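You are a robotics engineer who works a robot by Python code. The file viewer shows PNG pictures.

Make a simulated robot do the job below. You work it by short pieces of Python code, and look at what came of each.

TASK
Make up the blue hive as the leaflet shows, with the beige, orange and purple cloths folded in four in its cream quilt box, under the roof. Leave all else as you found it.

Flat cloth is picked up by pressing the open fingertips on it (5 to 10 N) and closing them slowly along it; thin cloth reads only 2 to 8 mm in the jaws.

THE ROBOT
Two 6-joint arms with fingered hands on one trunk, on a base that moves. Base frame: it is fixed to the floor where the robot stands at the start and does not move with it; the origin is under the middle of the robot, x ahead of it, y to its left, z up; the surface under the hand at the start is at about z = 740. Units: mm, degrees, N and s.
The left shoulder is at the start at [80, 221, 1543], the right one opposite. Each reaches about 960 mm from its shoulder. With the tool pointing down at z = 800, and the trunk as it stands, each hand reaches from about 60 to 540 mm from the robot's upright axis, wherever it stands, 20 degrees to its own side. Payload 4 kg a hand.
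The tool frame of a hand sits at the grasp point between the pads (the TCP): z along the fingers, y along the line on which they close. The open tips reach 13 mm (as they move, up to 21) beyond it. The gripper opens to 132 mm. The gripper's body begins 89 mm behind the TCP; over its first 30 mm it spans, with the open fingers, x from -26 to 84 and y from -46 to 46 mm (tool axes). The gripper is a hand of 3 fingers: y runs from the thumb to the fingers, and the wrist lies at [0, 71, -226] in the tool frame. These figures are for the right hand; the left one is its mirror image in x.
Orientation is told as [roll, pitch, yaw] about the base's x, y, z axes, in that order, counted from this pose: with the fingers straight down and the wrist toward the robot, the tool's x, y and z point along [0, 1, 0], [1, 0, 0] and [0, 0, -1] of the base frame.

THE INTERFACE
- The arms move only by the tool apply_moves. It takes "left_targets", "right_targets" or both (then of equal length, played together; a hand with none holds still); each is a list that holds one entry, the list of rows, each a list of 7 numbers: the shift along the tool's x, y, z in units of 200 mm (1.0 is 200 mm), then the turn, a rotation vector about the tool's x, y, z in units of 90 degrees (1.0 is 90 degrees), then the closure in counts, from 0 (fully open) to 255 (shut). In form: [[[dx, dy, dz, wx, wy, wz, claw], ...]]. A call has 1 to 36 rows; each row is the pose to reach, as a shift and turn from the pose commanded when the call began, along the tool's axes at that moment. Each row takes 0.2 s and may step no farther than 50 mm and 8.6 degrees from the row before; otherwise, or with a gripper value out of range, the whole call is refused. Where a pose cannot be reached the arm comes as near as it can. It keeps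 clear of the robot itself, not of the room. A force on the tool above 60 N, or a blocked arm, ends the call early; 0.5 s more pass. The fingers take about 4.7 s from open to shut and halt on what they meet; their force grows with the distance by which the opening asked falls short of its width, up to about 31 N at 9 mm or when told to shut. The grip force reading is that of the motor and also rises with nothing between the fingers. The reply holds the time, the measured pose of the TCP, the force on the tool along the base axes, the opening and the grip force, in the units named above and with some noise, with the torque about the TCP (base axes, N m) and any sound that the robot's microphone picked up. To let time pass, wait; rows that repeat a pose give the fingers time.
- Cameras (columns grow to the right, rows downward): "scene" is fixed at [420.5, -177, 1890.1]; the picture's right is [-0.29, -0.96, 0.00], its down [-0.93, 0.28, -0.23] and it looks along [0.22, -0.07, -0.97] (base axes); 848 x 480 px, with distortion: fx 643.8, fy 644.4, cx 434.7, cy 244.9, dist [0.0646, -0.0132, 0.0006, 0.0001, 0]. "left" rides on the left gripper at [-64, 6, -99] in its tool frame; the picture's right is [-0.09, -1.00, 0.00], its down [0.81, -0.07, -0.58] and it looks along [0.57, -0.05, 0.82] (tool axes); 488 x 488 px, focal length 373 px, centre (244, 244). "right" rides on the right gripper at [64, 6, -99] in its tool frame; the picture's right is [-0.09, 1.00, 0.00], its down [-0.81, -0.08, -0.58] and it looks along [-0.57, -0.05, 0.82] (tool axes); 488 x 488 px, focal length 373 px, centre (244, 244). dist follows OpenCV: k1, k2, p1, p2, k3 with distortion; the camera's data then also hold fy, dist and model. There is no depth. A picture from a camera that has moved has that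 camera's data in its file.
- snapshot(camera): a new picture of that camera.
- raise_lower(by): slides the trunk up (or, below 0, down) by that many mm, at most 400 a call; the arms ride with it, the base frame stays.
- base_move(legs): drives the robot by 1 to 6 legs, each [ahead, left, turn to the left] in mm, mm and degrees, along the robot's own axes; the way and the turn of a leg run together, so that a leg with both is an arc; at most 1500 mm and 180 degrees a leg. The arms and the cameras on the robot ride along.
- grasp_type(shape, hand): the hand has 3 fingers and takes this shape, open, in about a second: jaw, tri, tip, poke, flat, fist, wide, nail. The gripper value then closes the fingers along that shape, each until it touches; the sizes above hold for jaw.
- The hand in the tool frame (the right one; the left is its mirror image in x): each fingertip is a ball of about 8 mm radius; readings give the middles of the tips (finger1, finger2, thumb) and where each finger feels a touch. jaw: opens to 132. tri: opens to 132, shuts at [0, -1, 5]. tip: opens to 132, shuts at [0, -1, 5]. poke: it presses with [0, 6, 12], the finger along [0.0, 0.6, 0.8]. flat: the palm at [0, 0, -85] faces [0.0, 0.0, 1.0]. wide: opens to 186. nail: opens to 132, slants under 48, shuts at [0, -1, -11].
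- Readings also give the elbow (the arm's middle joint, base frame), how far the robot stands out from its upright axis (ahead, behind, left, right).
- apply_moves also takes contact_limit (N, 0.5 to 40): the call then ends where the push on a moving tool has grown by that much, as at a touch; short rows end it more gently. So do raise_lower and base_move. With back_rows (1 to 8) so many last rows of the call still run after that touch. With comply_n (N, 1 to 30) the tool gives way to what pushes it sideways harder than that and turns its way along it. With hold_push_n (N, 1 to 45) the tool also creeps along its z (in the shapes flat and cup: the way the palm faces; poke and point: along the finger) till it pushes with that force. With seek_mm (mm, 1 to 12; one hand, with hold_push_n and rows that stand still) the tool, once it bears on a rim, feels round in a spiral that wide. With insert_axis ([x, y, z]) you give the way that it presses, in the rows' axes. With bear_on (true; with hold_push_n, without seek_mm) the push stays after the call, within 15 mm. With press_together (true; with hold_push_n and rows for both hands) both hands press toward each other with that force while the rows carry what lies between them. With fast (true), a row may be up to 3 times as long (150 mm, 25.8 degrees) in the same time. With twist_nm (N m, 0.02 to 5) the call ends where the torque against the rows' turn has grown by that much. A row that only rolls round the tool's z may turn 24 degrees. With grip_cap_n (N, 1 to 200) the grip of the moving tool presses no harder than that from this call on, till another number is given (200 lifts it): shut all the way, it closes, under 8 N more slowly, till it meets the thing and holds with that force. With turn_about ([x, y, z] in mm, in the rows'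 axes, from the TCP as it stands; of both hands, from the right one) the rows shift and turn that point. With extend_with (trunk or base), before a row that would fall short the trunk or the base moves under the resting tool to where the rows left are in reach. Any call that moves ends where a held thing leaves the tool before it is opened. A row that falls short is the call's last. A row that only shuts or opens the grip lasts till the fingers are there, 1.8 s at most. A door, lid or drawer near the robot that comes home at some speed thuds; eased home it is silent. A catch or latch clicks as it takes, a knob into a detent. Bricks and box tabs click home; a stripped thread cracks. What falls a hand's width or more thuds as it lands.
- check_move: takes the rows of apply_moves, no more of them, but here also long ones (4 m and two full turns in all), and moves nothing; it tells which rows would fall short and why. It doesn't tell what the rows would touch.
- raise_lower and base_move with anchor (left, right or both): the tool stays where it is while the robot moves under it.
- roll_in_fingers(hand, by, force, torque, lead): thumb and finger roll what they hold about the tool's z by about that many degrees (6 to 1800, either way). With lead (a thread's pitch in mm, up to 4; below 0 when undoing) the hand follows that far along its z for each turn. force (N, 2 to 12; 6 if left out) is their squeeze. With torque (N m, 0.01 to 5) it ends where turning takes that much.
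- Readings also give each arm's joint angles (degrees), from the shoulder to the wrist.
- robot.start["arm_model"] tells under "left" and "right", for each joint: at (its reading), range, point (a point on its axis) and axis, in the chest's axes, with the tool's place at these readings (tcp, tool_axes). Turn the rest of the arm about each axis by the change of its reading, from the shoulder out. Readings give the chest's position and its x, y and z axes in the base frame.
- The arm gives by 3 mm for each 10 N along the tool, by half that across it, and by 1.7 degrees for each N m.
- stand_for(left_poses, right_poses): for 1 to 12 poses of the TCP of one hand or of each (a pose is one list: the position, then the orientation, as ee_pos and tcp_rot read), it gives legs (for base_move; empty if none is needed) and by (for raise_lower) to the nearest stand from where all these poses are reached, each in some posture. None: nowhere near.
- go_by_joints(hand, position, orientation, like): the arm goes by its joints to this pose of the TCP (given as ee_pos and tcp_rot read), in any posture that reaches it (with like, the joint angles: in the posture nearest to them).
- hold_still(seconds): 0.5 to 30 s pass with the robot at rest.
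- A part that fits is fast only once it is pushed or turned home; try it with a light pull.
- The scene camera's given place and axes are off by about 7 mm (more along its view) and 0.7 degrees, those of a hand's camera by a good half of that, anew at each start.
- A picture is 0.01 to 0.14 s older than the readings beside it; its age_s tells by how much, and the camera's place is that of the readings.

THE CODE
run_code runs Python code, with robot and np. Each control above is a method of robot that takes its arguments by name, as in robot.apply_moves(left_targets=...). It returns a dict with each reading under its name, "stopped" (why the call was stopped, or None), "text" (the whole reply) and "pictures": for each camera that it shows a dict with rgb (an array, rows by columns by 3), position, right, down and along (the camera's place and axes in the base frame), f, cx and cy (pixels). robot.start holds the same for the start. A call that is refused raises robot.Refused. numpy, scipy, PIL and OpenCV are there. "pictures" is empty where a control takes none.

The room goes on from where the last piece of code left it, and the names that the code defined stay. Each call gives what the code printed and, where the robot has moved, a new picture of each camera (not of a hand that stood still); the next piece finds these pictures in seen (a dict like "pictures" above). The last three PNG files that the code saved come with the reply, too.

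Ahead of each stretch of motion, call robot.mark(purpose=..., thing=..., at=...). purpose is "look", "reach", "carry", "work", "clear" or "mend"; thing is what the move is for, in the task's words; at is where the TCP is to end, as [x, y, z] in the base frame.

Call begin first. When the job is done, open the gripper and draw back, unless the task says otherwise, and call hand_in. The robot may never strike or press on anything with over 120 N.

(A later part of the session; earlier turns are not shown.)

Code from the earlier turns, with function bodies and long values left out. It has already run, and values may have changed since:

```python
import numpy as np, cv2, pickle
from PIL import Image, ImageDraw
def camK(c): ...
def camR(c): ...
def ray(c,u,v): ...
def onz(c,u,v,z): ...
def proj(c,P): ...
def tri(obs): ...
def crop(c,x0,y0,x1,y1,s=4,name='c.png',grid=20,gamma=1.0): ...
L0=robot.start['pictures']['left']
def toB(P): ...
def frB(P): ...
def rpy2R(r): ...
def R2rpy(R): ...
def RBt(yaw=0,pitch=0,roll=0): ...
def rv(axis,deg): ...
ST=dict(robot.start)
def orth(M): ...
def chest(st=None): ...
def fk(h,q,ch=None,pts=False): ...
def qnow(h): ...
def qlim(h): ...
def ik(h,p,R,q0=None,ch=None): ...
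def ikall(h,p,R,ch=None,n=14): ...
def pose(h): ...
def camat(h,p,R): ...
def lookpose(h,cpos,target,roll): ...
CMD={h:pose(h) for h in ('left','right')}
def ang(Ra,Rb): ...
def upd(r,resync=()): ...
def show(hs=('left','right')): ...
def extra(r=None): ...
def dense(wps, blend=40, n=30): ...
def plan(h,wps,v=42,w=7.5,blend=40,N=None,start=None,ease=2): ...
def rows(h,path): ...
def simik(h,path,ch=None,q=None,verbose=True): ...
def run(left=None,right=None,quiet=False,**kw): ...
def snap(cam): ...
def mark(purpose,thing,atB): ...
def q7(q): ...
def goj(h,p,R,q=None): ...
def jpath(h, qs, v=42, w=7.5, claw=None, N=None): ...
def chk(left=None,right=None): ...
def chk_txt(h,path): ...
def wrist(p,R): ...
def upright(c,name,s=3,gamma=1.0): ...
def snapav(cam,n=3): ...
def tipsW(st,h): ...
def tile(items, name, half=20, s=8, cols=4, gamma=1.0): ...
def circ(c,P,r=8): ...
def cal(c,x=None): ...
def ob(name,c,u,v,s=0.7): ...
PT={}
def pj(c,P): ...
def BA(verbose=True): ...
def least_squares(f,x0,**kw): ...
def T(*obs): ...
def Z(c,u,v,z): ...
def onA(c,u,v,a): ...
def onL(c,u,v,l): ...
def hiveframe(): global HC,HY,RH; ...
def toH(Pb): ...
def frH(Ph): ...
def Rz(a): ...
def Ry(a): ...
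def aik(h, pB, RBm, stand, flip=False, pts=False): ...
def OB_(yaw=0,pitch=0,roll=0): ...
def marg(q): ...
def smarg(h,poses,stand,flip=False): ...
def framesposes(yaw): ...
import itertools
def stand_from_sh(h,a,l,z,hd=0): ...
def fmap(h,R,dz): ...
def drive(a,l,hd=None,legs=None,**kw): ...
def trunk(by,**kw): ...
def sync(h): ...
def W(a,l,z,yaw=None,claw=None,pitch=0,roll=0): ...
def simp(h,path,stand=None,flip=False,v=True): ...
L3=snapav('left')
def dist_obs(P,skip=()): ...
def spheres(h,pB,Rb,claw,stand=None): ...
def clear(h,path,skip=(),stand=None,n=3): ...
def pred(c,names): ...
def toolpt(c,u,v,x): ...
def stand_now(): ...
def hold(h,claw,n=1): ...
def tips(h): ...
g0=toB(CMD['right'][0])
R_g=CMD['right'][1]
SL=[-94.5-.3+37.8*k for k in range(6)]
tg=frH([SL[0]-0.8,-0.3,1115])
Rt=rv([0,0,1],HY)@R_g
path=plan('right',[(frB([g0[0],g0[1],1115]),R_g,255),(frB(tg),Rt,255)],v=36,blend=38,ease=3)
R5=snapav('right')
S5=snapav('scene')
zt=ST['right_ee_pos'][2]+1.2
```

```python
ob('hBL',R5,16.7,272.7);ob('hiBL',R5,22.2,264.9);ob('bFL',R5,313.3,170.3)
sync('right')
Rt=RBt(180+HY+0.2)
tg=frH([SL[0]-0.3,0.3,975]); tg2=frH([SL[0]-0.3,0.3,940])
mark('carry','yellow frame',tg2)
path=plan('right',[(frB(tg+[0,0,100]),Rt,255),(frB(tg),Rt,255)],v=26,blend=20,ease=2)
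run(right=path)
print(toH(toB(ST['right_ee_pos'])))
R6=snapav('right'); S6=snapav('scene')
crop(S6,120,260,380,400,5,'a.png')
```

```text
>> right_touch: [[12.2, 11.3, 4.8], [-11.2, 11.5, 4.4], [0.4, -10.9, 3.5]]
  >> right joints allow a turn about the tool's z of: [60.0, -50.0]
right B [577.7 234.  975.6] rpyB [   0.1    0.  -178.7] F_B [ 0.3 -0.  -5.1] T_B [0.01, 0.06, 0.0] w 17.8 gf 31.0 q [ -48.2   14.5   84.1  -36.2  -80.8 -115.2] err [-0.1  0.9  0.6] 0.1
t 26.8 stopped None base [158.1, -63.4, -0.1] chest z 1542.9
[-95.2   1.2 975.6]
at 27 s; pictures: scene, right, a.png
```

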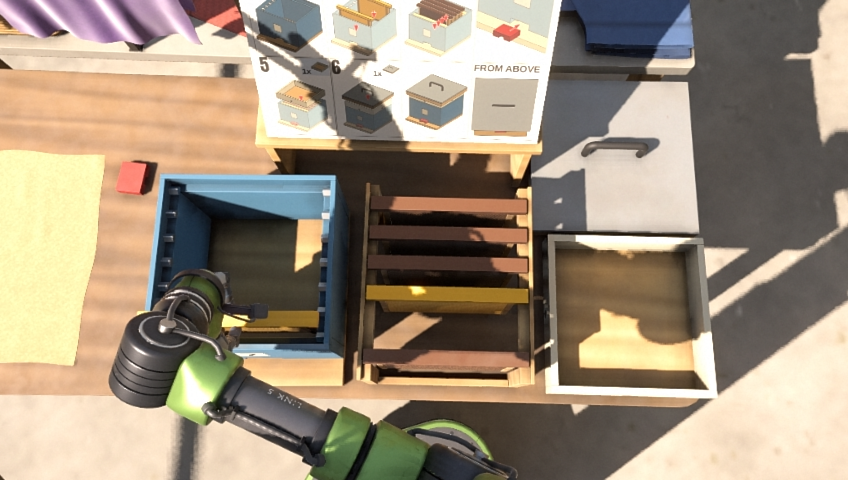

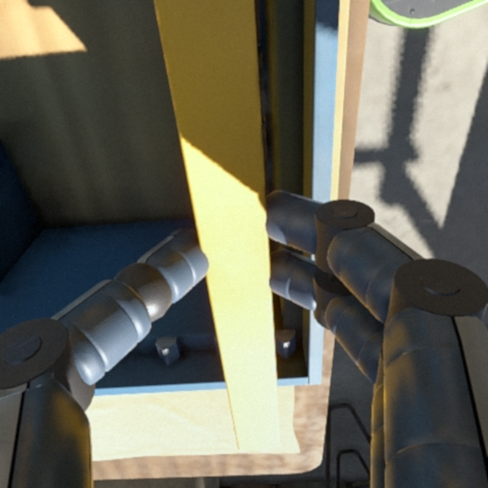

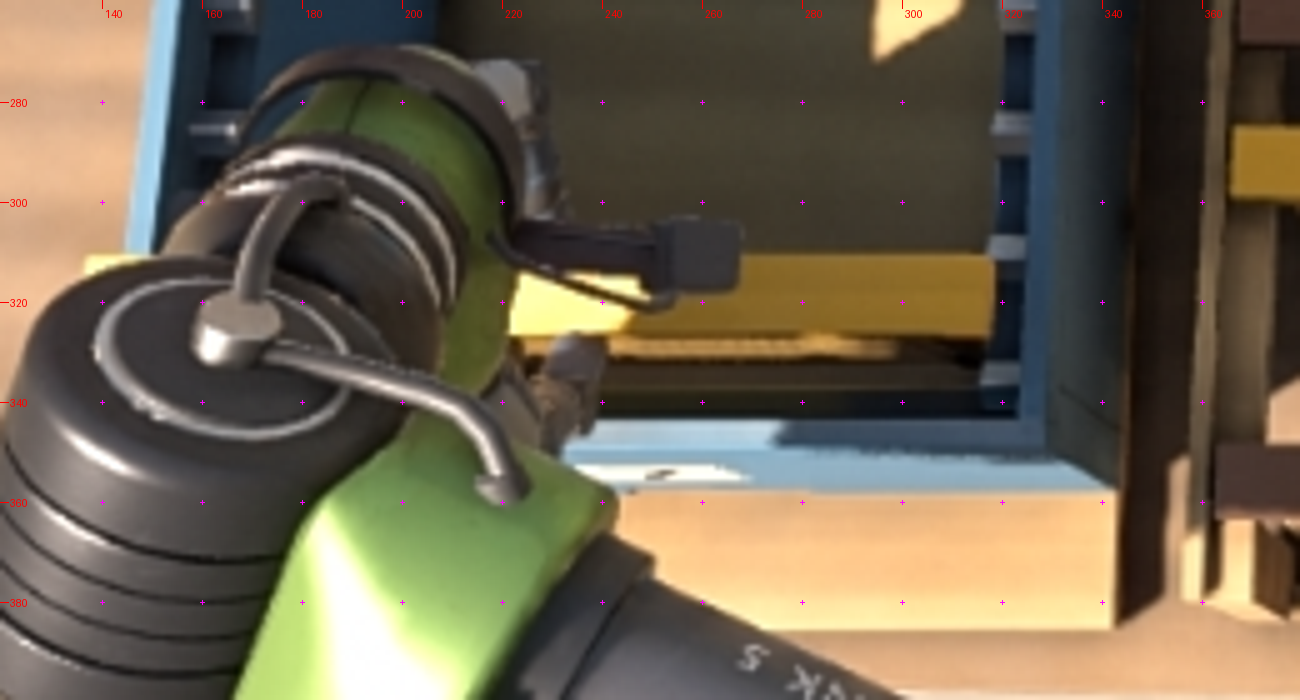

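```python
zt=ST['right_ee_pos'][2]+1.2
print('scene bar ends',toH(Z(S6,317.8,310.3,zt)),toH(Z(S6,317.3,326.3,zt)),toH(Z(S6,137,310.6,zt)))
print('hive by hand cam',toH(Z(R6,321,384,936.7)),toH(Z(R6,309.5,377,936.7)),toH(Z(R6,166,352,922)),toH(Z(R6,286,345,922)))
sync('right')
tg2=frH([SL[0]-0.1,0.3,939.5])
path=plan('right',[(frB(tg2),Rt,255)],v=6,ease=0)
run(right=path,contact_limit=4); print(toH(toB(ST['right_ee_pos'])))
```

```text
scene bar ends [ -84.  -122.7  976.8] [-106.5 -123.1  976.8] [-83.9 126.6 976.8]
hive by hand cam [-133.4  131.9  936.7] [-126.2  124.3  936.7] [-39.1 111.9 922. ] [-113.8  111.8  922. ]
  >> right_touch: [[11.0, 11.1, 4.4], [-11.5, 11.0, 5.5], [-0.4, -11.4, 4.0]]
  >> right joints allow a turn about the tool's z of: [80.0, -50.0]
right B [578.4 233.  939.5] rpyB [  -0.3   -0.1 -178.8] F_B [-0.1  0.2 -4.9] T_B [0.0, 0.02, 0.01] w 17.5 gf 30.9 q [ -47.9   14.2   78.4  -36.6  -75.6 -111.6] err [ 0.5 -0.1 -0. ] 0.3
t 28.9 stopped None base [158.1, -63.4, -0.1] chest z 1542.9
[-94.4   0.2 939.5]
at 29 s; pictures: scene, right
```

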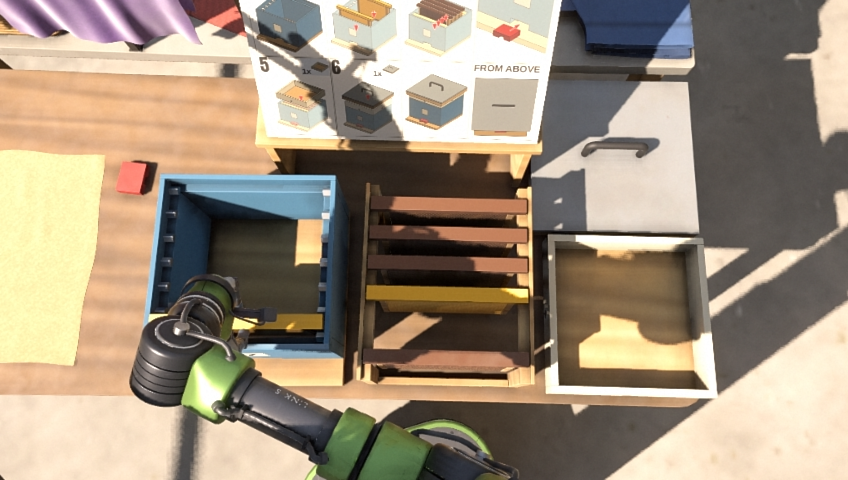

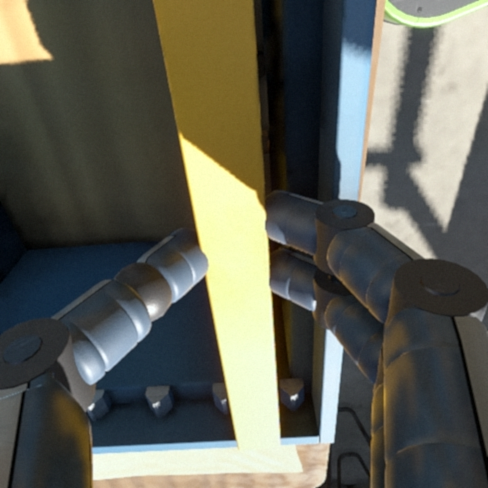

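```python
def release_path(h,shiftB,claw=206):
    p,R=CMD[h]; p2=p+frB(shiftB)
    return [(p+frB(shiftB)*.5,R,claw),(p2,R,claw),(p2,R,claw)]
mark('clear','yellow frame',toB(CMD['right'][0])+[0,0,50])
pa=release_path('right',[1.5,0,1.5])
pa+=plan('right',[(pa[-1][0]+[0,0,45],None,204)],start=pa[-1],v=25)
run(right=pa)
R7=snapav('right'); S7=snapav('scene')
crop(S7,120,260,380,400,5,'a.png',gamma=.7)
```

```text
>> right joints allow a turn about the tool's z of: [60.0, -50.0]
right B [580.1 232.9 985.6] rpyB [  -0.3    0.  -178.7] F_B [ 0.2  0.6 -0.3] T_B [-0.07, 0.02, -0.03] w 27.4 gf 0.0 q [ -47.7   14.4   85.9  -35.7  -81.6 -116.3] err [ 0.6 -0.2 -0.4] 0.3
t 30.9 stopped None base [158.1, -63.4, -0.1] chest z 1542.9
at 31 s; pictures: scene, right, a.png
```

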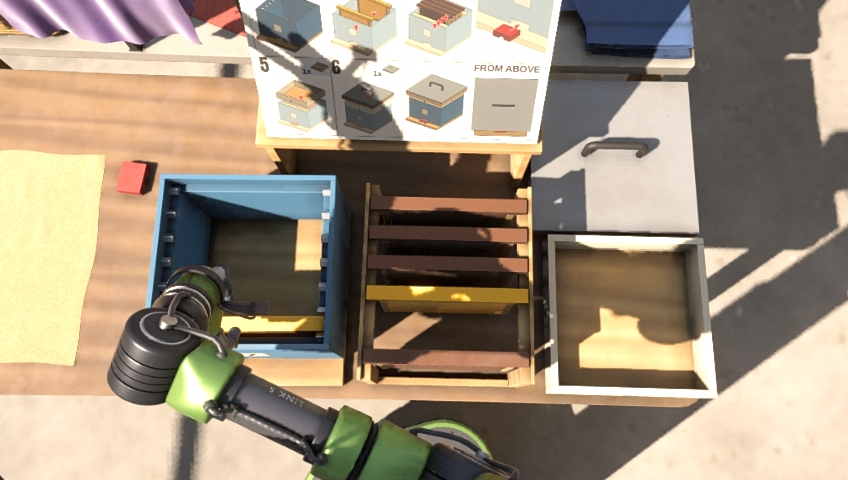

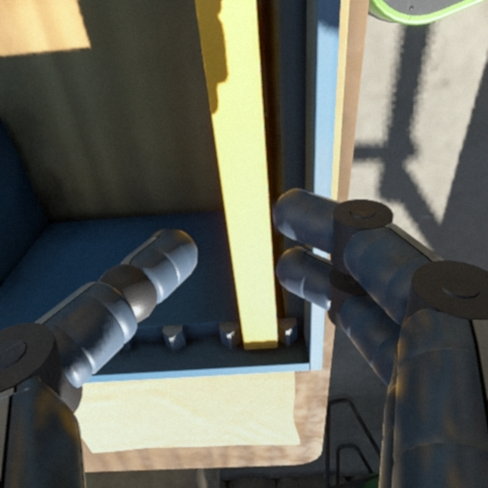

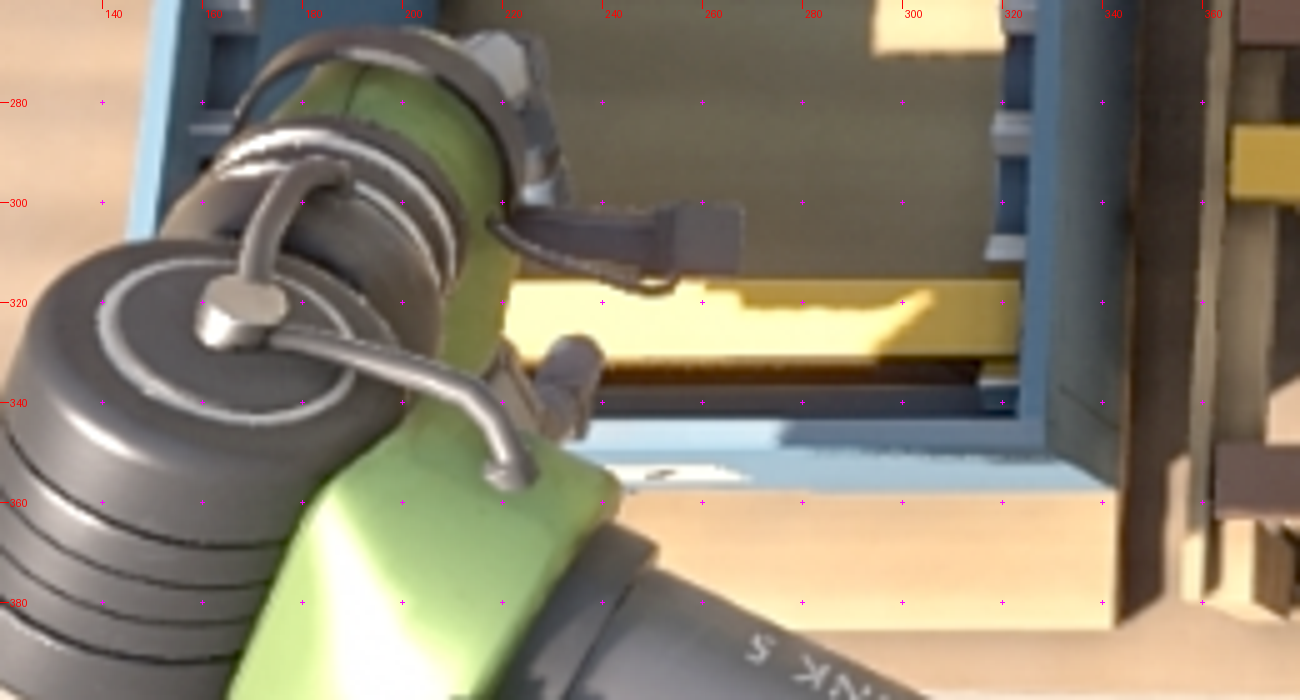

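```python
print('seated top',[toH(Z(R7,243.5,349,z)) for z in (920,924,928)],toH(Z(R7,278,347,924)))
def pick(a,name,l=-73.2):
    sync('right'); mark('reach',name,(a,l,908.5))
    p0=toB(CMD['right'][0])
    path=plan('right',[W(p0[0],p0[1],max(p0[2],985),None,202),W(a-1.2,l,975,180,202),W(a-1.2,l,935,180,202)],v=42,blend=35)
    assert simp('right',path,v=False)>0; run(right=path,quiet=True)
    sync('right')
    path=plan('right',[W(a-1.2,l,908.5,180,202)],v=14,ease=1)
    run(right=path,quiet=True); print('pre-close',toB(ST['right_ee_pos']),toB(ST['right_contact_force']),ST.get('right_touch') if 'right_touch' in ST['text'] else None)
    r=run(right=hold('right',255,2)); 
    return 15<ST['right_width']<22
def carry(k,name,da=0.0):
    sync('right'); g0=toB(CMD['right'][0]); R_g=CMD['right'][1]
    tg=frH([SL[k]-0.5+da,-0.3,1098]); Rt=rv([0,0,1],HY)@R_g
    mark('carry',name,(tg[0],tg[1],935))
    path=plan('right',[(frB([g0[0],g0[1],1098]),R_g,255),(frB(tg),Rt,255)],v=38,blend=40,ease=2.5)
    assert simp('right',path)>0; print(clear('right',path[4:])); run(right=path); print('H',toH(toB(ST['right_ee_pos'])))
if pick(631,'yellow frame'):
    R8=snap('right'); carry(5,'yellow frame')
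R9=snapav('right'); S9=snapav('scene')
crop(S9,120,130,380,300,5,'a.png',gamma=.8)
```

```text
seated top [array([-83.9, 128.8, 920. ]), array([-84.3, 123.8, 924. ]), array([-84.7, 118.8, 928. ])] [-106.9  123.8  924. ]
pre-close [630.3 -72.4 909.3] [-0.1  0.5  1. ] None
  >> left_mean force: [1.26, 2.9, 2.78]
  >> right_mean force: [0.32, 0.49, 0.83]
  >> right_touch: [[11.9, 10.9, 4.2], [-12.6, 10.7, 6.0], [0.4, -11.3, 1.8]]
  >> right joints allow a turn about the tool's z of: [100.0, -10.0]
right B [630.1 -72.5 908.2] rpyB [ -0.2  -0.2 179.9] F_B [0.6 0.7 0.9] T_B [-0.06, 0.14, 0.0] w 20.6 gf 31.2 q [  -9.6  -15.5  105.7  -20.8  -55.4 -145.9] err [ 0.3  0.7 -0.3] 0.3
t 36.9 stopped None base [158.1, -63.4, -0.1] chest z 1542.9
right n 16 margin 16.1 jump 9.0 min [ -30.8  -15.1   72.3  -28.5  -89.1 -155.9] max [  -9.6   35.1  130.5  -17.3  -56.6 -134.3]
right clear [(('rack', 'tip'), 127, 0), (('hive', 'tip'), 147, 6), (('rack', 'fing'), 150, 0)]
127.29763310293538
  >> right_touch: [[11.8, 11.7, 5.5], [-11.8, 11.0, 4.3], [-0.2, -10.3, 3.4]]
  >> right joints allow a turn about the tool's z of: [100.0, -30.0]
right B [ 765.1  237.  1099.3] rpyB [   0.     0.  -178.9] F_B [ 0.  -0.4 -4.8] T_B [0.08, 0.04, 0.0] w 20.4 gf 30.4 q [ -31.2   34.1   74.5  -29.   -80.3 -134.5] err [-1.5  0.8  1.3] 0.3
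t 40.7 stopped None base [158.1, -63.4, -0.1] chest z 1542.9
H [  92.2    0.5 1099.3]
at 41 s; pictures: scene, right, a.png
```

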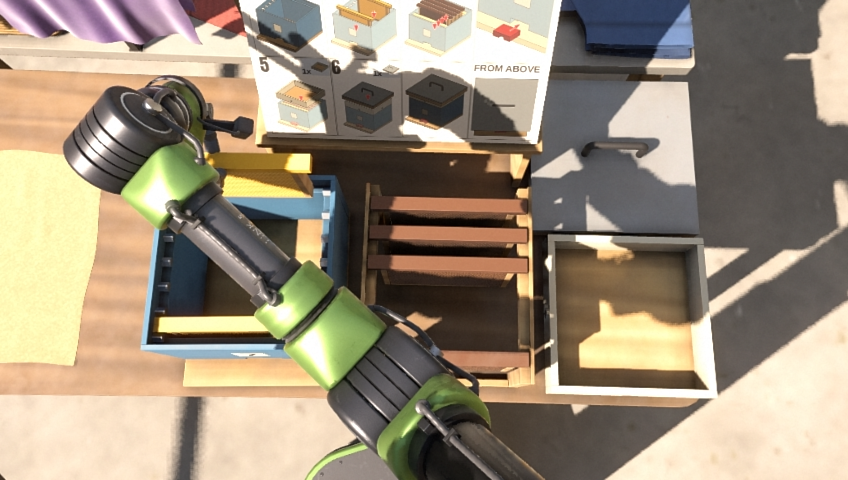

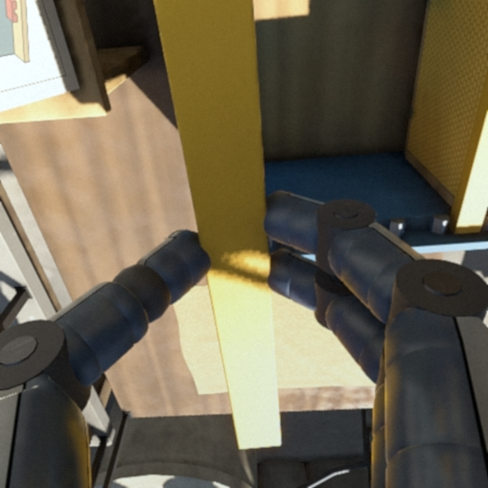

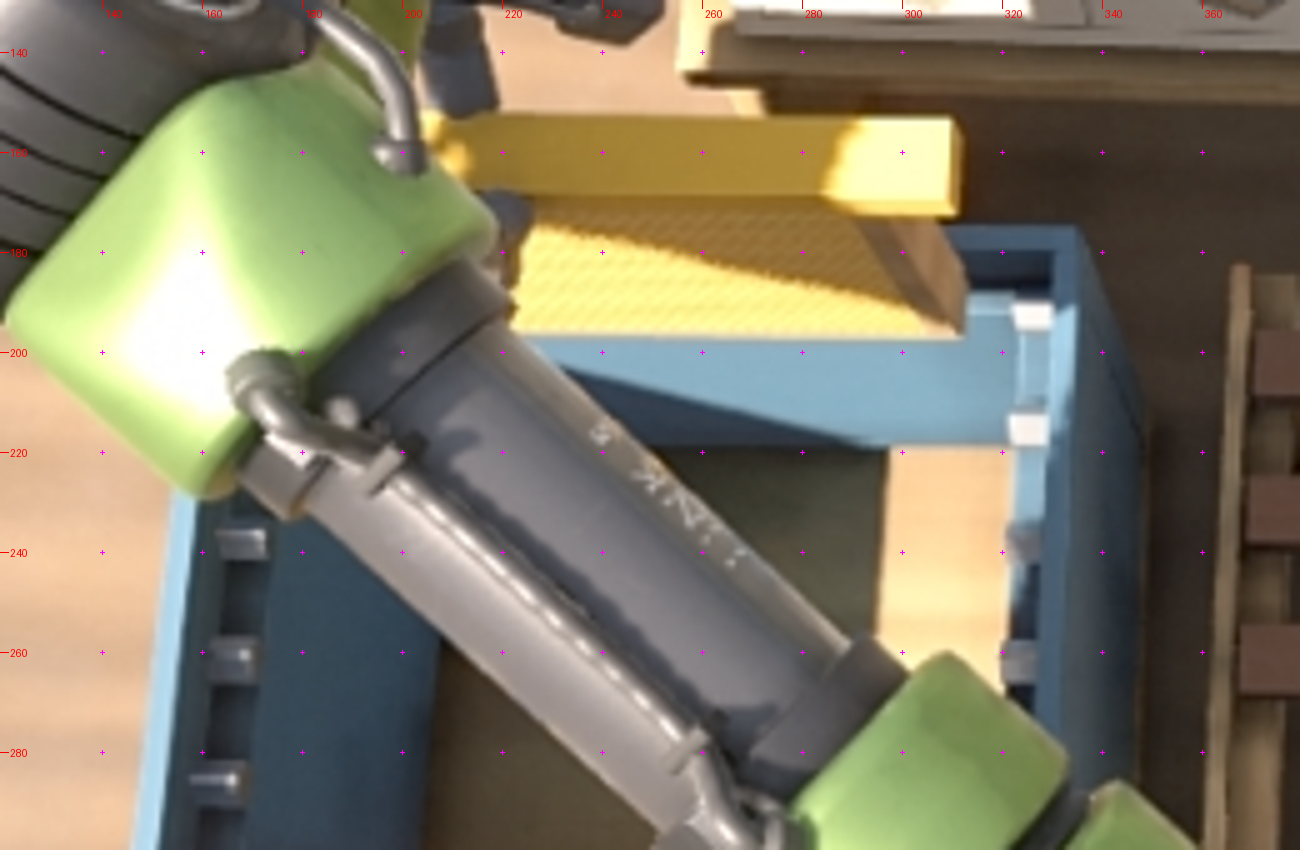

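```python
zt=ST['right_ee_pos'][2]+0.8
print('scene bar right end',toH(Z(S9,309.7,153,zt)),toH(Z(S9,309.5,169.3,zt)),[toH(Z(S9,312,197,z)) for z in (955,970,985)])
def lower(k,name,zend,dl=0.0,da=0.0,lim=4):
    sync('right'); Rt=RBt(180+HY+0.1)
    tg=frH([SL[k]-0.3+da,dl,958]); tg2=frH([SL[k]-0.3+da,dl,zend])
    mark('carry',name,tg2)
    run(right=plan('right',[(frB(tg+[0,0,110]),Rt,255),(frB(tg),Rt,255)],v=28,blend=20,ease=1.5),quiet=True)
    print('at 958:',toH(toB(ST['right_ee_pos'])),toB(ST['right_contact_force']))
    sync('right')
    r=run(right=plan('right',[(frB(tg2+[0,0,10]),Rt,255),(frB(tg2),Rt,255)],v=5,ease=0,blend=3),contact_limit=lim); print('H',toH(toB(ST['right_ee_pos'])))
    return r
r=lower(5,'yellow frame',938.5,dl=0.2)
```

```text
scene bar right end [ 102.6 -124.3 1100.1] [  80.3 -125.  1100.1] [array([  90.8, -102.6,  955. ]), array([  85.9, -105.5,  970. ]), array([  80.9, -108.3,  985. ])]
at 958: [ 93.6   0.4 957.5] [ 0.1 -0.1 -4.6]
  >> right_touch: [[12.1, 10.7, 5.5], [-12.2, 11.0, 4.1], [0.4, -11.4, 3.0]]
  >> right joints allow a turn about the tool's z of: [30.0, -30.0]
right B [767.5 237.6 938.7] rpyB [   0.    0. -179.] F_B [ 0.1 -0.1 -4.6] T_B [0.03, 0.05, 0.01] w 20.4 gf 30.2 q [ -31.    35.6   45.   -34.9  -56.3 -118.8] err [0.7 0.9 0.2] 0.2
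t 44.0 stopped None base [158.1, -63.4, -0.1] chest z 1542.9
H [ 94.7   1.1 938.7]
at 44 s; pictures: scene, right
```

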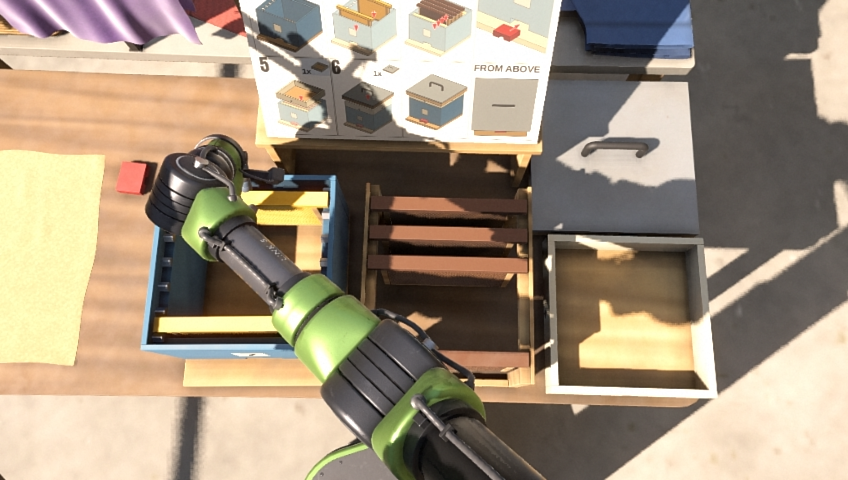

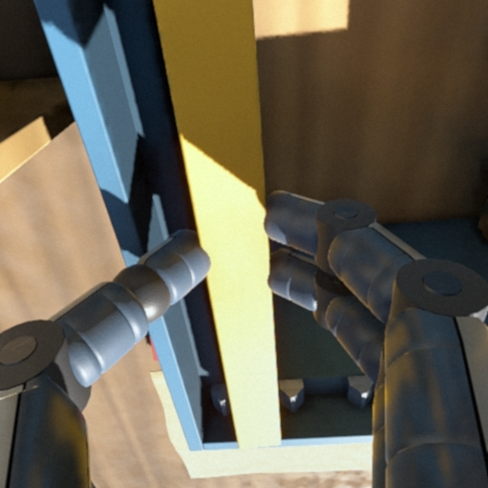

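```python
def release(name,shift,claw=206):
    mark('clear',name,toB(CMD['right'][0])+[0,0,40])
    pa=release_path('right',shift,claw)
    pa+=plan('right',[(pa[-1][0]+[0,0,40],None,claw)],start=pa[-1],v=25,ease=1)
    run(right=pa,quiet=True); print('released F',toB(ST['right_contact_force']),ST['stopped'],[l for l in ST['text'].split('\n') if 'sound' in l or 'touch' in l])
    return snap('right')
R10=release('yellow frame',[-1.5,0,1.5])
if pick(679,'brown frame'):
    carry(4,'brown frame')
R11=snapav('right'); S11=snapav('scene')
Image.fromarray(R10['rgb']).save('a.png')
```

```text
released F [ 0.5  0.5 -0.4] None []
pre-close [678.5 -73.3 908.5] [-0.2  0.7  0.7] None
  >> left_mean force: [1.7, 3.06, 2.81]
  >> right_mean force: [-0.24, 0.64, 0.87]
  >> right_touch: [[12.1, 11.1, 3.9], [-11.0, 10.9, 3.8], [-0.8, -11.9, 2.9]]
  >> right joints allow a turn about the tool's z of: [100.0, -10.0]
right B [678.4 -73.3 908.1] rpyB [   0.    -0.2 -179.8] F_B [-0.2  0.7  1. ] T_B [-0.09, 0.0, -0.01] w 21.1 gf 31.3 q [  -5.6   -8.9   99.9  -17.9  -54.8 -151.2] err [ 0.6 -0.1 -0.4] 0.3
t 51.4 stopped None base [158.1, -63.4, -0.1] chest z 1542.9
right n 16 margin 12.4 jump 7.0 min [ -33.6   -8.4   79.2  -29.6  -88.1 -159.6] max [  -5.7   31.   123.8  -14.9  -56.  -133.7]
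right clear [(('rack', 'tip'), 120, 0), (('rack', 'fing'), 143, 0), (('hive', 'tip'), 147, 6)]
120.3381055013324
  >> right_touch: [[11.6, 10.8, 3.5], [-11.4, 11.2, 3.6], [-0.5, -10.6, 2.4]]
  >> right joints allow a turn about the tool's z of: [60.0, -30.0]
right B [ 728.1  235.7 1099.3] rpyB [   0.1   -0.2 -178.9] F_B [ 0.8 -0.4 -1.1] T_B [0.07, 0.11, 0.01] w 21.1 gf 30.7 q [ -33.9   30.3   81.   -29.8  -84.1 -133.7] err [-0.7  0.3  1.3] 0.2
t 55.1 stopped None base [158.1, -63.4, -0.1] chest z 1542.9
H [  55.2   -0.  1099.3]
at 55 s; pictures: scene, right, a.png
```

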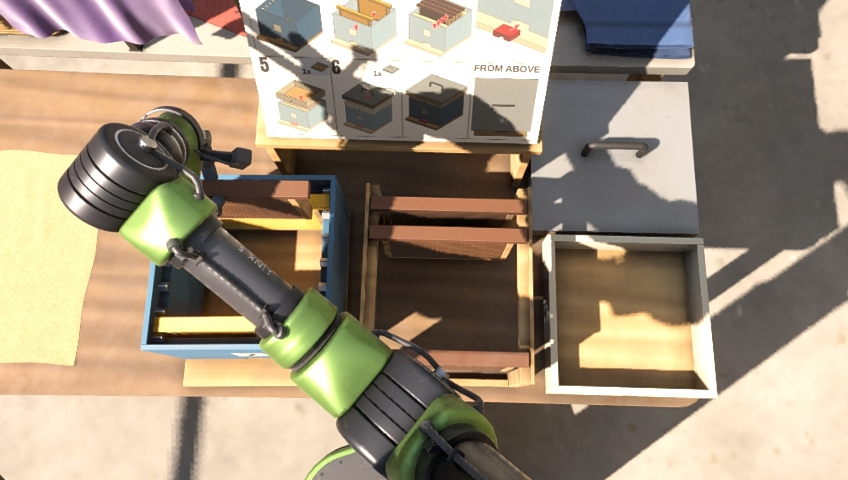

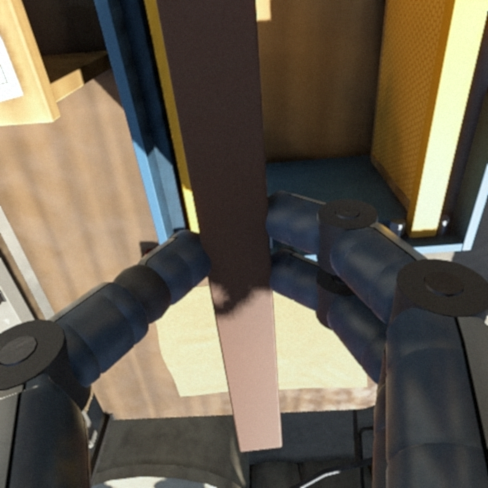

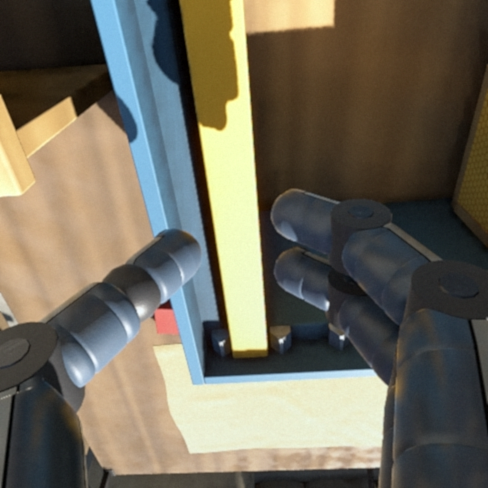

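```python
r=lower(4,'brown frame',933.5,dl=-0.5,da=-0.3)
if not r['stopped']:
    R12=release('brown frame',[-1.2,0,1.5])
    Image.fromarray(R12['rgb']).save('a.png')
    if pick(727,'brown frame'): carry(3,'brown frame')
```

```text
at 958: [ 56.4  -0.1 957.3] [ 0.1  0.6 -0.8]
  >> right_touch: [[12.4, 10.4, 4.9], [-11.3, 10.6, 4.0], [-0.7, -11.1, 2.6]]
  >> right joints allow a turn about the tool's z of: [40.0, -40.0]
right B [728.8 235.5 933.8] rpyB [   0.2    0.2 -178.4] F_B [ 0.3  0.2 -0.9] T_B [-0.02, 0.04, 0.0] w 21.1 gf 30.8 q [ -33.9   29.6   54.3  -34.8  -60.3 -118.8] err [0.1 0.3 0.3] 0.5
t 58.7 stopped None base [158.1, -63.4, -0.1] chest z 1542.9
H [ 55.9  -0.2 933.8]
released F [ 0.4  0.8 -0.1] None []
pre-close [725.6 -73.4 908.1] [0.1 0.3 0.8] None
  >> left_mean force: [1.5, 3.06, 3.24]
  >> right_mean force: [0.25, 0.19, 0.9]
  >> right_touch: [[10.5, 11.1, 4.8], [-12.0, 10.8, 3.7], [0.3, -10.6, 3.1]]
  >> right joints allow a turn about the tool's z of: [110.0, -10.0]
right B [725.6 -73.4 907.7] rpyB [ -0.3  -0.  179.8] F_B [0.6 0.4 1. ] T_B [-0.06, 0.13, 0.0] w 20.6 gf 31.7 q [  -2.7   -2.4   93.3  -16.   -53.7 -154.1] err [-0.2 -0.2 -0.8] 0.4
t 65.5 stopped None base [158.1, -63.4, -0.1] chest z 1542.9
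right n 16 margin 10.6 jump 6.0 min [ -36.8   -2.    85.6  -31.   -87.9 -161.4] max [  -2.7   27.1  117.6  -13.2  -54.8 -131.9]
right clear [(('rack', 'tip'), 119, 0), (('rack', 'fing'), 142, 0), (('hive', 'tip'), 147, 7)]
119.22815109903945
  >> right_touch: [[10.9, 10.7, 4.5], [-12.6, 11.0, 4.1], [0.2, -11.2, 2.9]]
  >> right joints allow a turn about the tool's z of: [50.0, -40.0]
right B [ 688.7  235.  1097.7] rpyB [  -0.1    0.  -178.9] F_B [ 0.1  0.  -1.3] T_B [0.02, 0.03, 0.0] w 20.4 gf 31.0 q [ -37.2   26.4   87.   -31.2  -87.3 -132.1] err [-2.2  0.3 -0.3] 0.3
t 69.2 stopped None base [158.1, -63.4, -0.1] chest z 1542.9
H [  15.9    0.  1097.7]
at 69 s; pictures: scene, right, a.png
```

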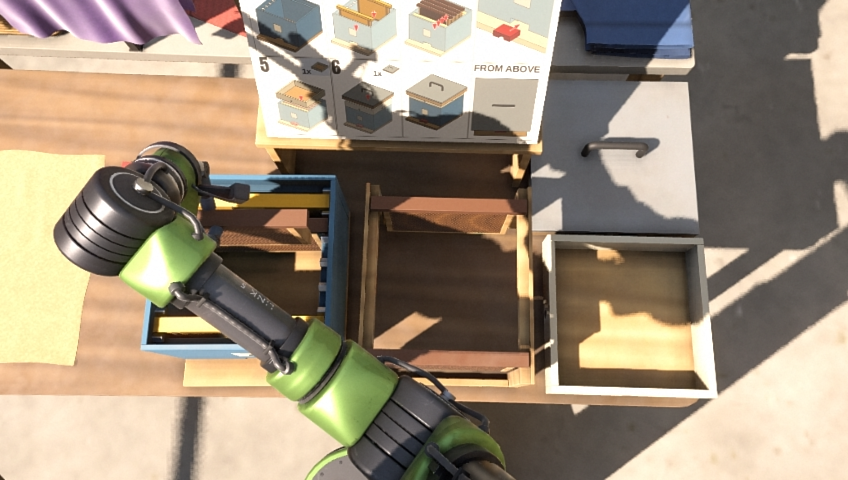

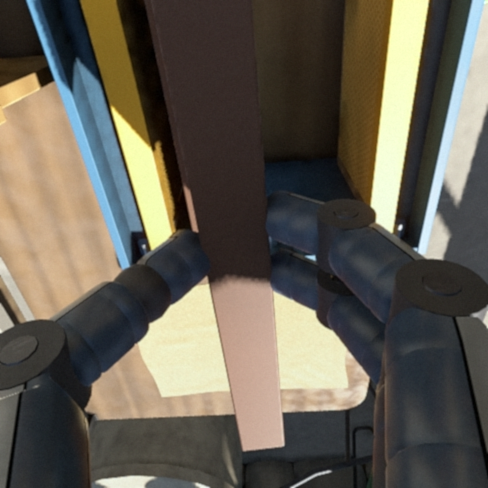

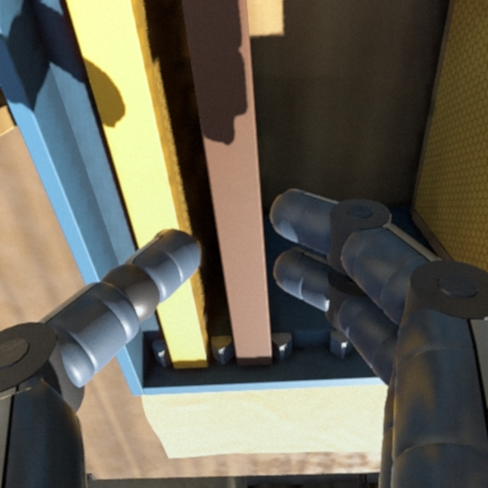

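```python
r=lower(3,'brown frame',933.5,dl=-0.5,da=-0.3)
if not r['stopped']:
    R12=release('brown frame',[-1.2,0,1.5])
    Image.fromarray(R12['rgb']).save('a.png')
    if pick(775,'brown frame'): carry(2,'brown frame')
```

```text
at 958: [ 18.9  -0.2 958.2] [ 0.3  0.1 -0.7]
  >> right_touch: [[11.0, 10.7, 4.5], [-12.6, 11.2, 3.9], [-0.1, -11.2, 2.9]]
  >> right joints allow a turn about the tool's z of: [60.0, -40.0]
right B [690.8 235.3 933. ] rpyB [  -0.1    0.  -178.9] F_B [-0.3  0.2 -0.6] T_B [-0.04, -0.02, 0.01] w 20.4 gf 31.0 q [ -37.    24.9   61.7  -34.9  -64.5 -117.2] err [-0.1  0.7 -0.5] 0.2
t 73.2 stopped None base [158.1, -63.4, -0.1] chest z 1542.9
H [ 17.9   0.2 933. ]
released F [-0.1  0.4 -0.5] None []
pre-close [773.4 -72.6 909.2] [0.  0.  0.2] None
  >> left_mean force: [1.47, 3.47, 2.66]
  >> right_mean force: [0.16, 0.2, 0.58]
  >> right_touch: [[10.6, 12.4, 4.0], [-12.4, 11.7, 4.8], [-0.4, -9.8, 3.6]]
  >> right joints allow a turn about the tool's z of: [130.0, -10.0]
right B [773.5 -73.1 908. ] rpyB [  0.    0.1 179.8] F_B [0.4 0.2 0.5] T_B [-0.04, 0.08, -0.01] w 21.1 gf 31.3 q [  -0.5    4.6   85.5  -14.8  -52.3 -156.5] err [-0.3  0.1 -0.5] 0.2
t 81.3 stopped None base [158.1, -63.4, -0.1] chest z 1542.9
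right n 16 margin 9.1 jump 6.0 min [ -40.3    4.9   85.9  -32.7  -90.  -162.9] max [  -0.6   24.   111.2  -12.2  -53.3 -130.3]
right clear [(('rack', 'tip'), 125, 0), (('leaf', 'tip'), 128, 0), (('leaf', 'fing'), 132, 0)]
125.01690348824786
  >> right_touch: [[10.9, 12.2, 4.2], [-11.4, 11.5, 4.8], [0.3, -9.6, 3.1]]
  >> right joints allow a turn about the tool's z of: [40.0, -40.0]
right B [ 652.3  234.6 1097.2] rpyB [   0.3   -0.1 -179. ] F_B [-0.2  0.  -0.7] T_B [0.01, -0.03, 0.01] w 21.1 gf 31.0 q [ -40.6   23.6   91.4  -32.9  -90.5 -130.4] err [-0.8  0.6 -0.8] 0.4
t 85.2 stopped None base [158.1, -63.4, -0.1] chest z 1542.9
H [ -20.5    0.4 1097.2]
at 85 s; pictures: scene, right, a.png
```

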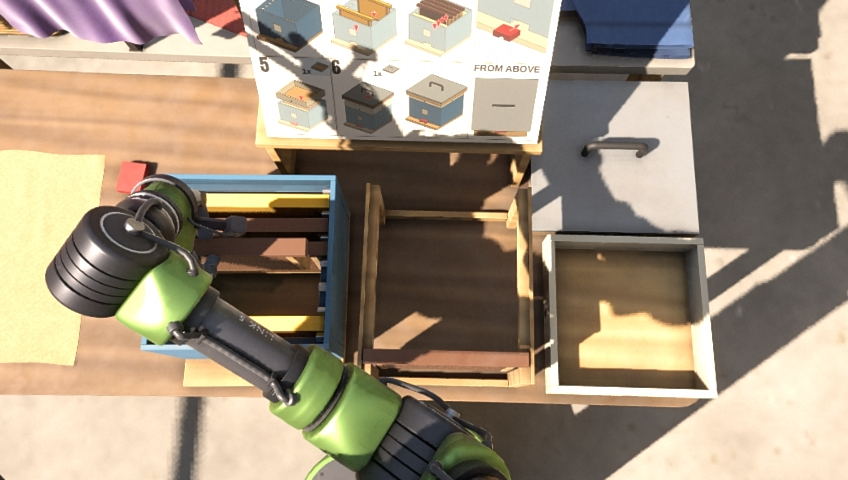

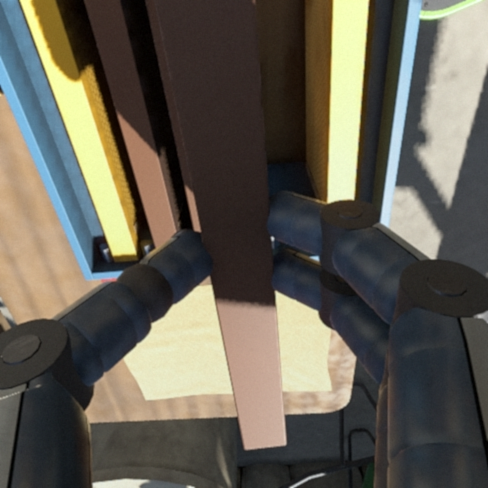

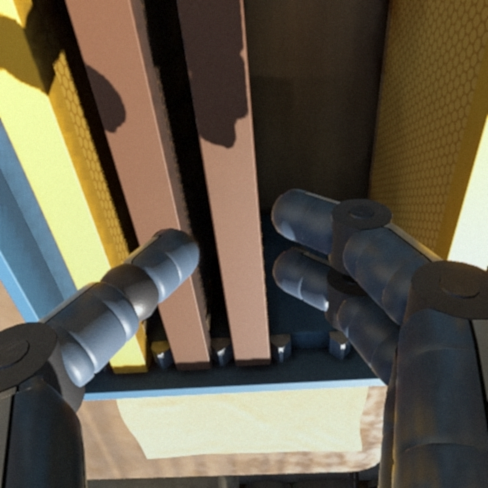

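```python
r=lower(2,'brown frame',933.5,dl=-0.5,da=0.6)
if not r['stopped']:
    R12=release('brown frame',[-1.2,0,1.5])
    Image.fromarray(R12['rgb']).save('a.png')
    if pick(535,'brown frame'): carry(1,'brown frame')
```

```text
at 958: [-18.8   0.2 958.3] [ 0.1  0.3 -0.7]
  >> right_touch: [[11.1, 11.2, 4.4], [-11.4, 12.2, 4.0], [0.0, -10.2, 3.6]]
  >> right joints allow a turn about the tool's z of: [90.0, -40.0]
right B [654.8 233.5 932.8] rpyB [   0.     0.4 -178.7] F_B [-0.1  0.2 -0.4] T_B [-0.04, 0.02, 0.0] w 20.4 gf 30.8 q [ -40.3   20.7   67.9  -35.8  -67.9 -115.6] err [ 0.8 -0.3 -0.7] 0.4
t 88.8 stopped None base [158.1, -63.4, -0.1] chest z 1542.9
H [-18.1  -0.8 932.8]
released F [-0.1  0.2 -0.7] None []
pre-close [534.  -72.9 909.2] [-0.1  0.2  0.8] None
  >> left_mean force: [1.64, 3.07, 2.5]
  >> right_mean force: [0.05, 0.14, 0.89]
  >> right_touch: [[13.0, 11.7, 3.4], [-11.3, 12.4, 4.5], [-0.4, -9.8, 2.7]]
  >> right joints allow a turn about the tool's z of: [80.0, -20.0]
right B [534.  -73.1 908.7] rpyB [   0.1   -0.2 -179.7] F_B [ 0.2 -0.   0.5] T_B [-0.01, 0.06, 0.01] w 20.6 gf 30.9 q [ -22.5  -27.6  114.2  -29.2  -57.6 -130.6] err [0.2 0.1 0.2] 0.4
t 96.3 stopped None base [158.1, -63.4, -0.1] chest z 1542.9
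right n 16 margin 6.2 jump 7.0 min [ -43.7  -27.7   94.8  -33.7  -96.4 -145. ] max [ -22.1   21.3  140.8  -24.5  -58.6 -129. ]
right clear [(('rack', 'tip'), 122, 0), (('rack', 'fing'), 145, 0), (('hive', 'tip'), 147, 6)]
121.92238248497529
  >> right_touch: [[11.5, 12.1, 3.8], [-12.2, 11.8, 4.4], [-0.5, -10.1, 3.5]]
  >> right joints allow a turn about the tool's z of: [40.0, -40.0]
right B [ 615.3  233.6 1098.9] rpyB [  -0.1   -0.3 -178.7] F_B [ 0.1 -0.2 -1.4] T_B [0.04, 0.0, 0.0] w 20.6 gf 30.5 q [ -44.    20.7   96.2  -33.8  -93.6 -128.9] err [-0.1  0.4  0.9] 0.3
t 100.1 stopped None base [158.1, -63.4, -0.1] chest z 1542.9
H [ -57.6    0.1 1098.9]
at 100 s; pictures: scene, right, a.png
```

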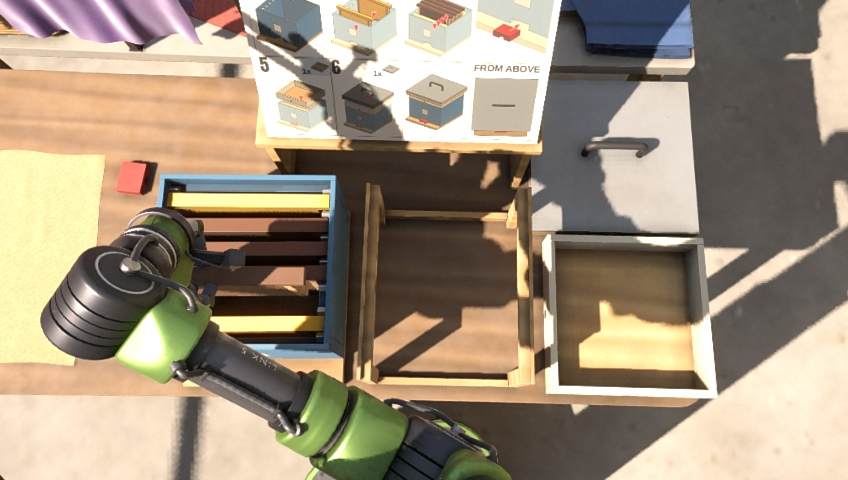

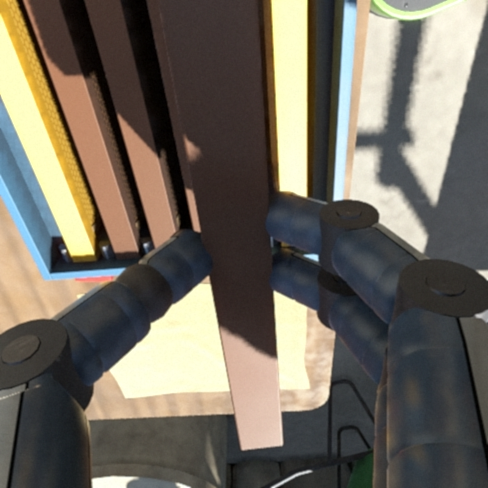

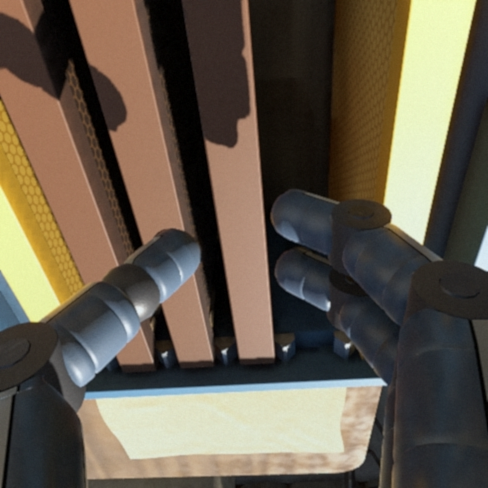

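```python
r=lower(1,'brown frame',935,dl=-0.5,da=1.0)
if not r['stopped']:
    R12=release('brown frame',[0,0,2.5])
    S12=snapav('scene')
```

```text
at 958: [-55.9  -0.6 958.6] [ 0.1  0.7 -1. ]
  >> right_touch: [[12.3, 11.6, 3.8], [-11.9, 11.0, 3.6], [0.3, -11.3, 3.4]]
  >> right joints allow a turn about the tool's z of: [300.0, -40.0]
right B [616.7 232.7 934.5] rpyB [  -0.1    0.1 -178.7] F_B [-0.2  0.5 -0.5] T_B [-0.07, 0.03, -0.01] w 20.2 gf 30.2 q [ -43.9   17.2   73.3  -36.2  -71.6 -113.7] err [ 0.1 -0.4 -0.5] 0.2
t 103.6 stopped None base [158.1, -63.4, -0.1] chest z 1542.9
H [-56.2  -0.9 934.5]
released F [ 0.2  0.6 -0.9] None []
at 105 s; pictures: scene, right
```

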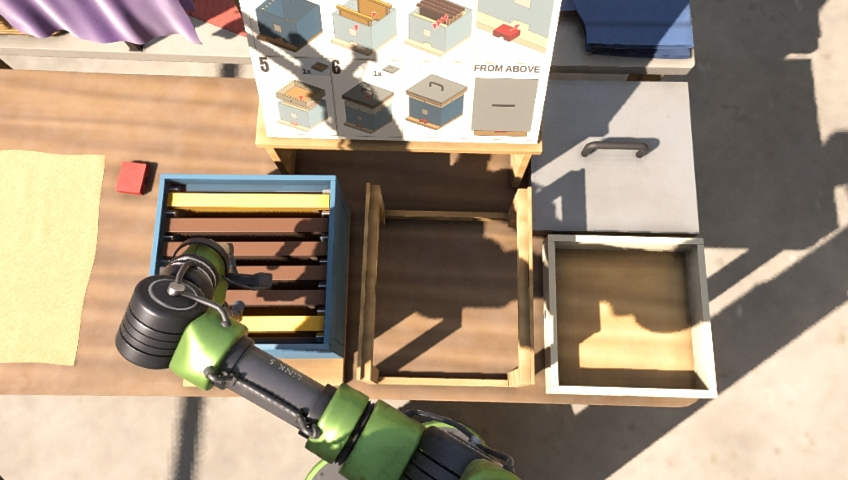

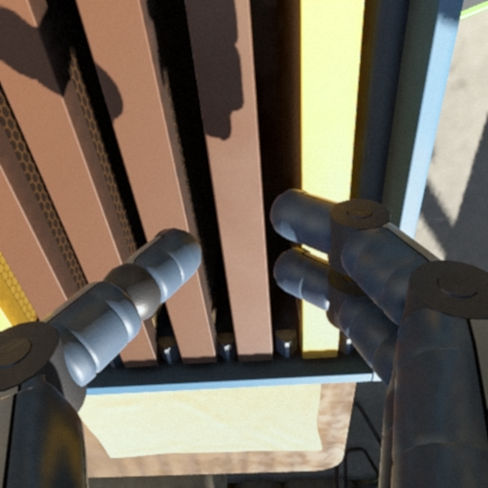

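```python
crop(S12,105,150,165,205,12,'a.png',grid=10,gamma=.6)
crop(L3,350,415,415,480,12,'b.png',grid=10,gamma=.6)
crop(L0,225,120,295,210,10,'c.png',grid=10,gamma=.45)
P=np.array([toB(PT[n]) for n in ('rFL','rFR','rBR','rBL')]); RC=P.mean(0); d=(P[2]+P[3]-P[0]-P[1])/2; e=(P[0]+P[3]-P[1]-P[2])/2
RY=(np.degrees(np.arctan2(d[1],d[0]))+np.degrees(np.arctan2(-e[0],e[1])))/2; print(RC,RY,np.linalg.norm(d),np.linalg.norm(e))
def blockposes(h,turn,tau=15):
    Rp=rv([0,0,1],HY)@rv([0,1,0],-tau)@OB_(90 if h=='right' else -90)
    Rg=rv([0,0,1],RY-HY-turn)@Rp
    pg=RC+rv([0,0,1],RY-turn)@np.array([-7,0,0]); pg[2]=757
    pp=frH([-160,0,768]); out=[]
    out+=[(pg,Rg),(pg+[0,0,100],Rg)]
    for t in (.25,.5,.75): out.append((np.array([[750,490,860],[620,470,850],[490,400,830]][int(t*4)-1]),rv([0,0,1],turn*t)@Rg))
    out+=[(pp+[-20,0,30],Rp),(pp,Rp)]
    return out
for h in ('left','right'):
  for turn in (90,-90):
    for flip in (0,1):
        ps=blockposes(h,turn)
        res=[(smarg(h,ps,stand_from_sh(h,a,l,z),flip),(a,l,z)) for a,l,z in itertools.product(range(180,371,38),range(0,801,50),range(1100,1590,60))]
        res.sort(key=lambda x:-x[0]); print(h,turn,flip,[(round(m),s) for m,s in res[:6]])
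```

```text
[860.8 501.1 756. ] -4.852185026678284 56.897037756102414 44.21848001267024
left 90 0 [(-1, (256, 700, 1400)), (-4, (294, 700, 1400)), (-5, (256, 750, 1340)), (-6, (370, 650, 1460)), (-6, (332, 700, 1400)), (-6, (180, 750, 1280))]
left 90 1 [(-16, (370, 750, 1340)), (-18, (256, 800, 1220)), (-19, (332, 800, 1280)), (-20, (256, 350, 1100)), (-20, (294, 350, 1160)), (-20, (370, 150, 1160))]
left -90 0 [(-6, (370, 50, 1220)), (-7, (370, 100, 1280)), (-10, (370, 300, 1400)), (-10, (370, 200, 1340)), (-11, (332, 250, 1340)), (-13, (370, 150, 1280))]
left -90 1 [(-6, (370, 50, 1220)), (-7, (370, 100, 1280)), (-10, (370, 300, 1400)), (-10, (370, 200, 1340)), (-11, (332, 250, 1340)), (-13, (370, 150, 1280))]
right 90 0 [(-13, (370, 800, 1340)), (-16, (370, 650, 1400)), (-17, (332, 800, 1280)), (-17, (332, 700, 1340)), (-18, (370, 600, 1400)), (-18, (370, 750, 1340))]
right 90 1 [(-20, (332, 650, 1340)), (-20, (370, 400, 1280)), (-20, (370, 200, 1160)), (-21, (256, 700, 1100)), (-21, (370, 750, 1220)), (-21, (370, 600, 1280))]
right -90 0 [(15, (294, 300, 1460)), (14, (370, 350, 1520)), (14, (256, 300, 1400)), (13, (332, 350, 1400)), (13, (370, 350, 1460)), (13, (370, 300, 1520))]
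right -90 1 [(-2, (332, 200, 1460)), (-3, (370, 200, 1460)), (-3, (370, 250, 1520)), (-4, (294, 200, 1400)), (-5, (370, 150, 1460)), (-5, (294, 150, 1400))]
at 105 s; pictures: a.png, b.png, c.png
```

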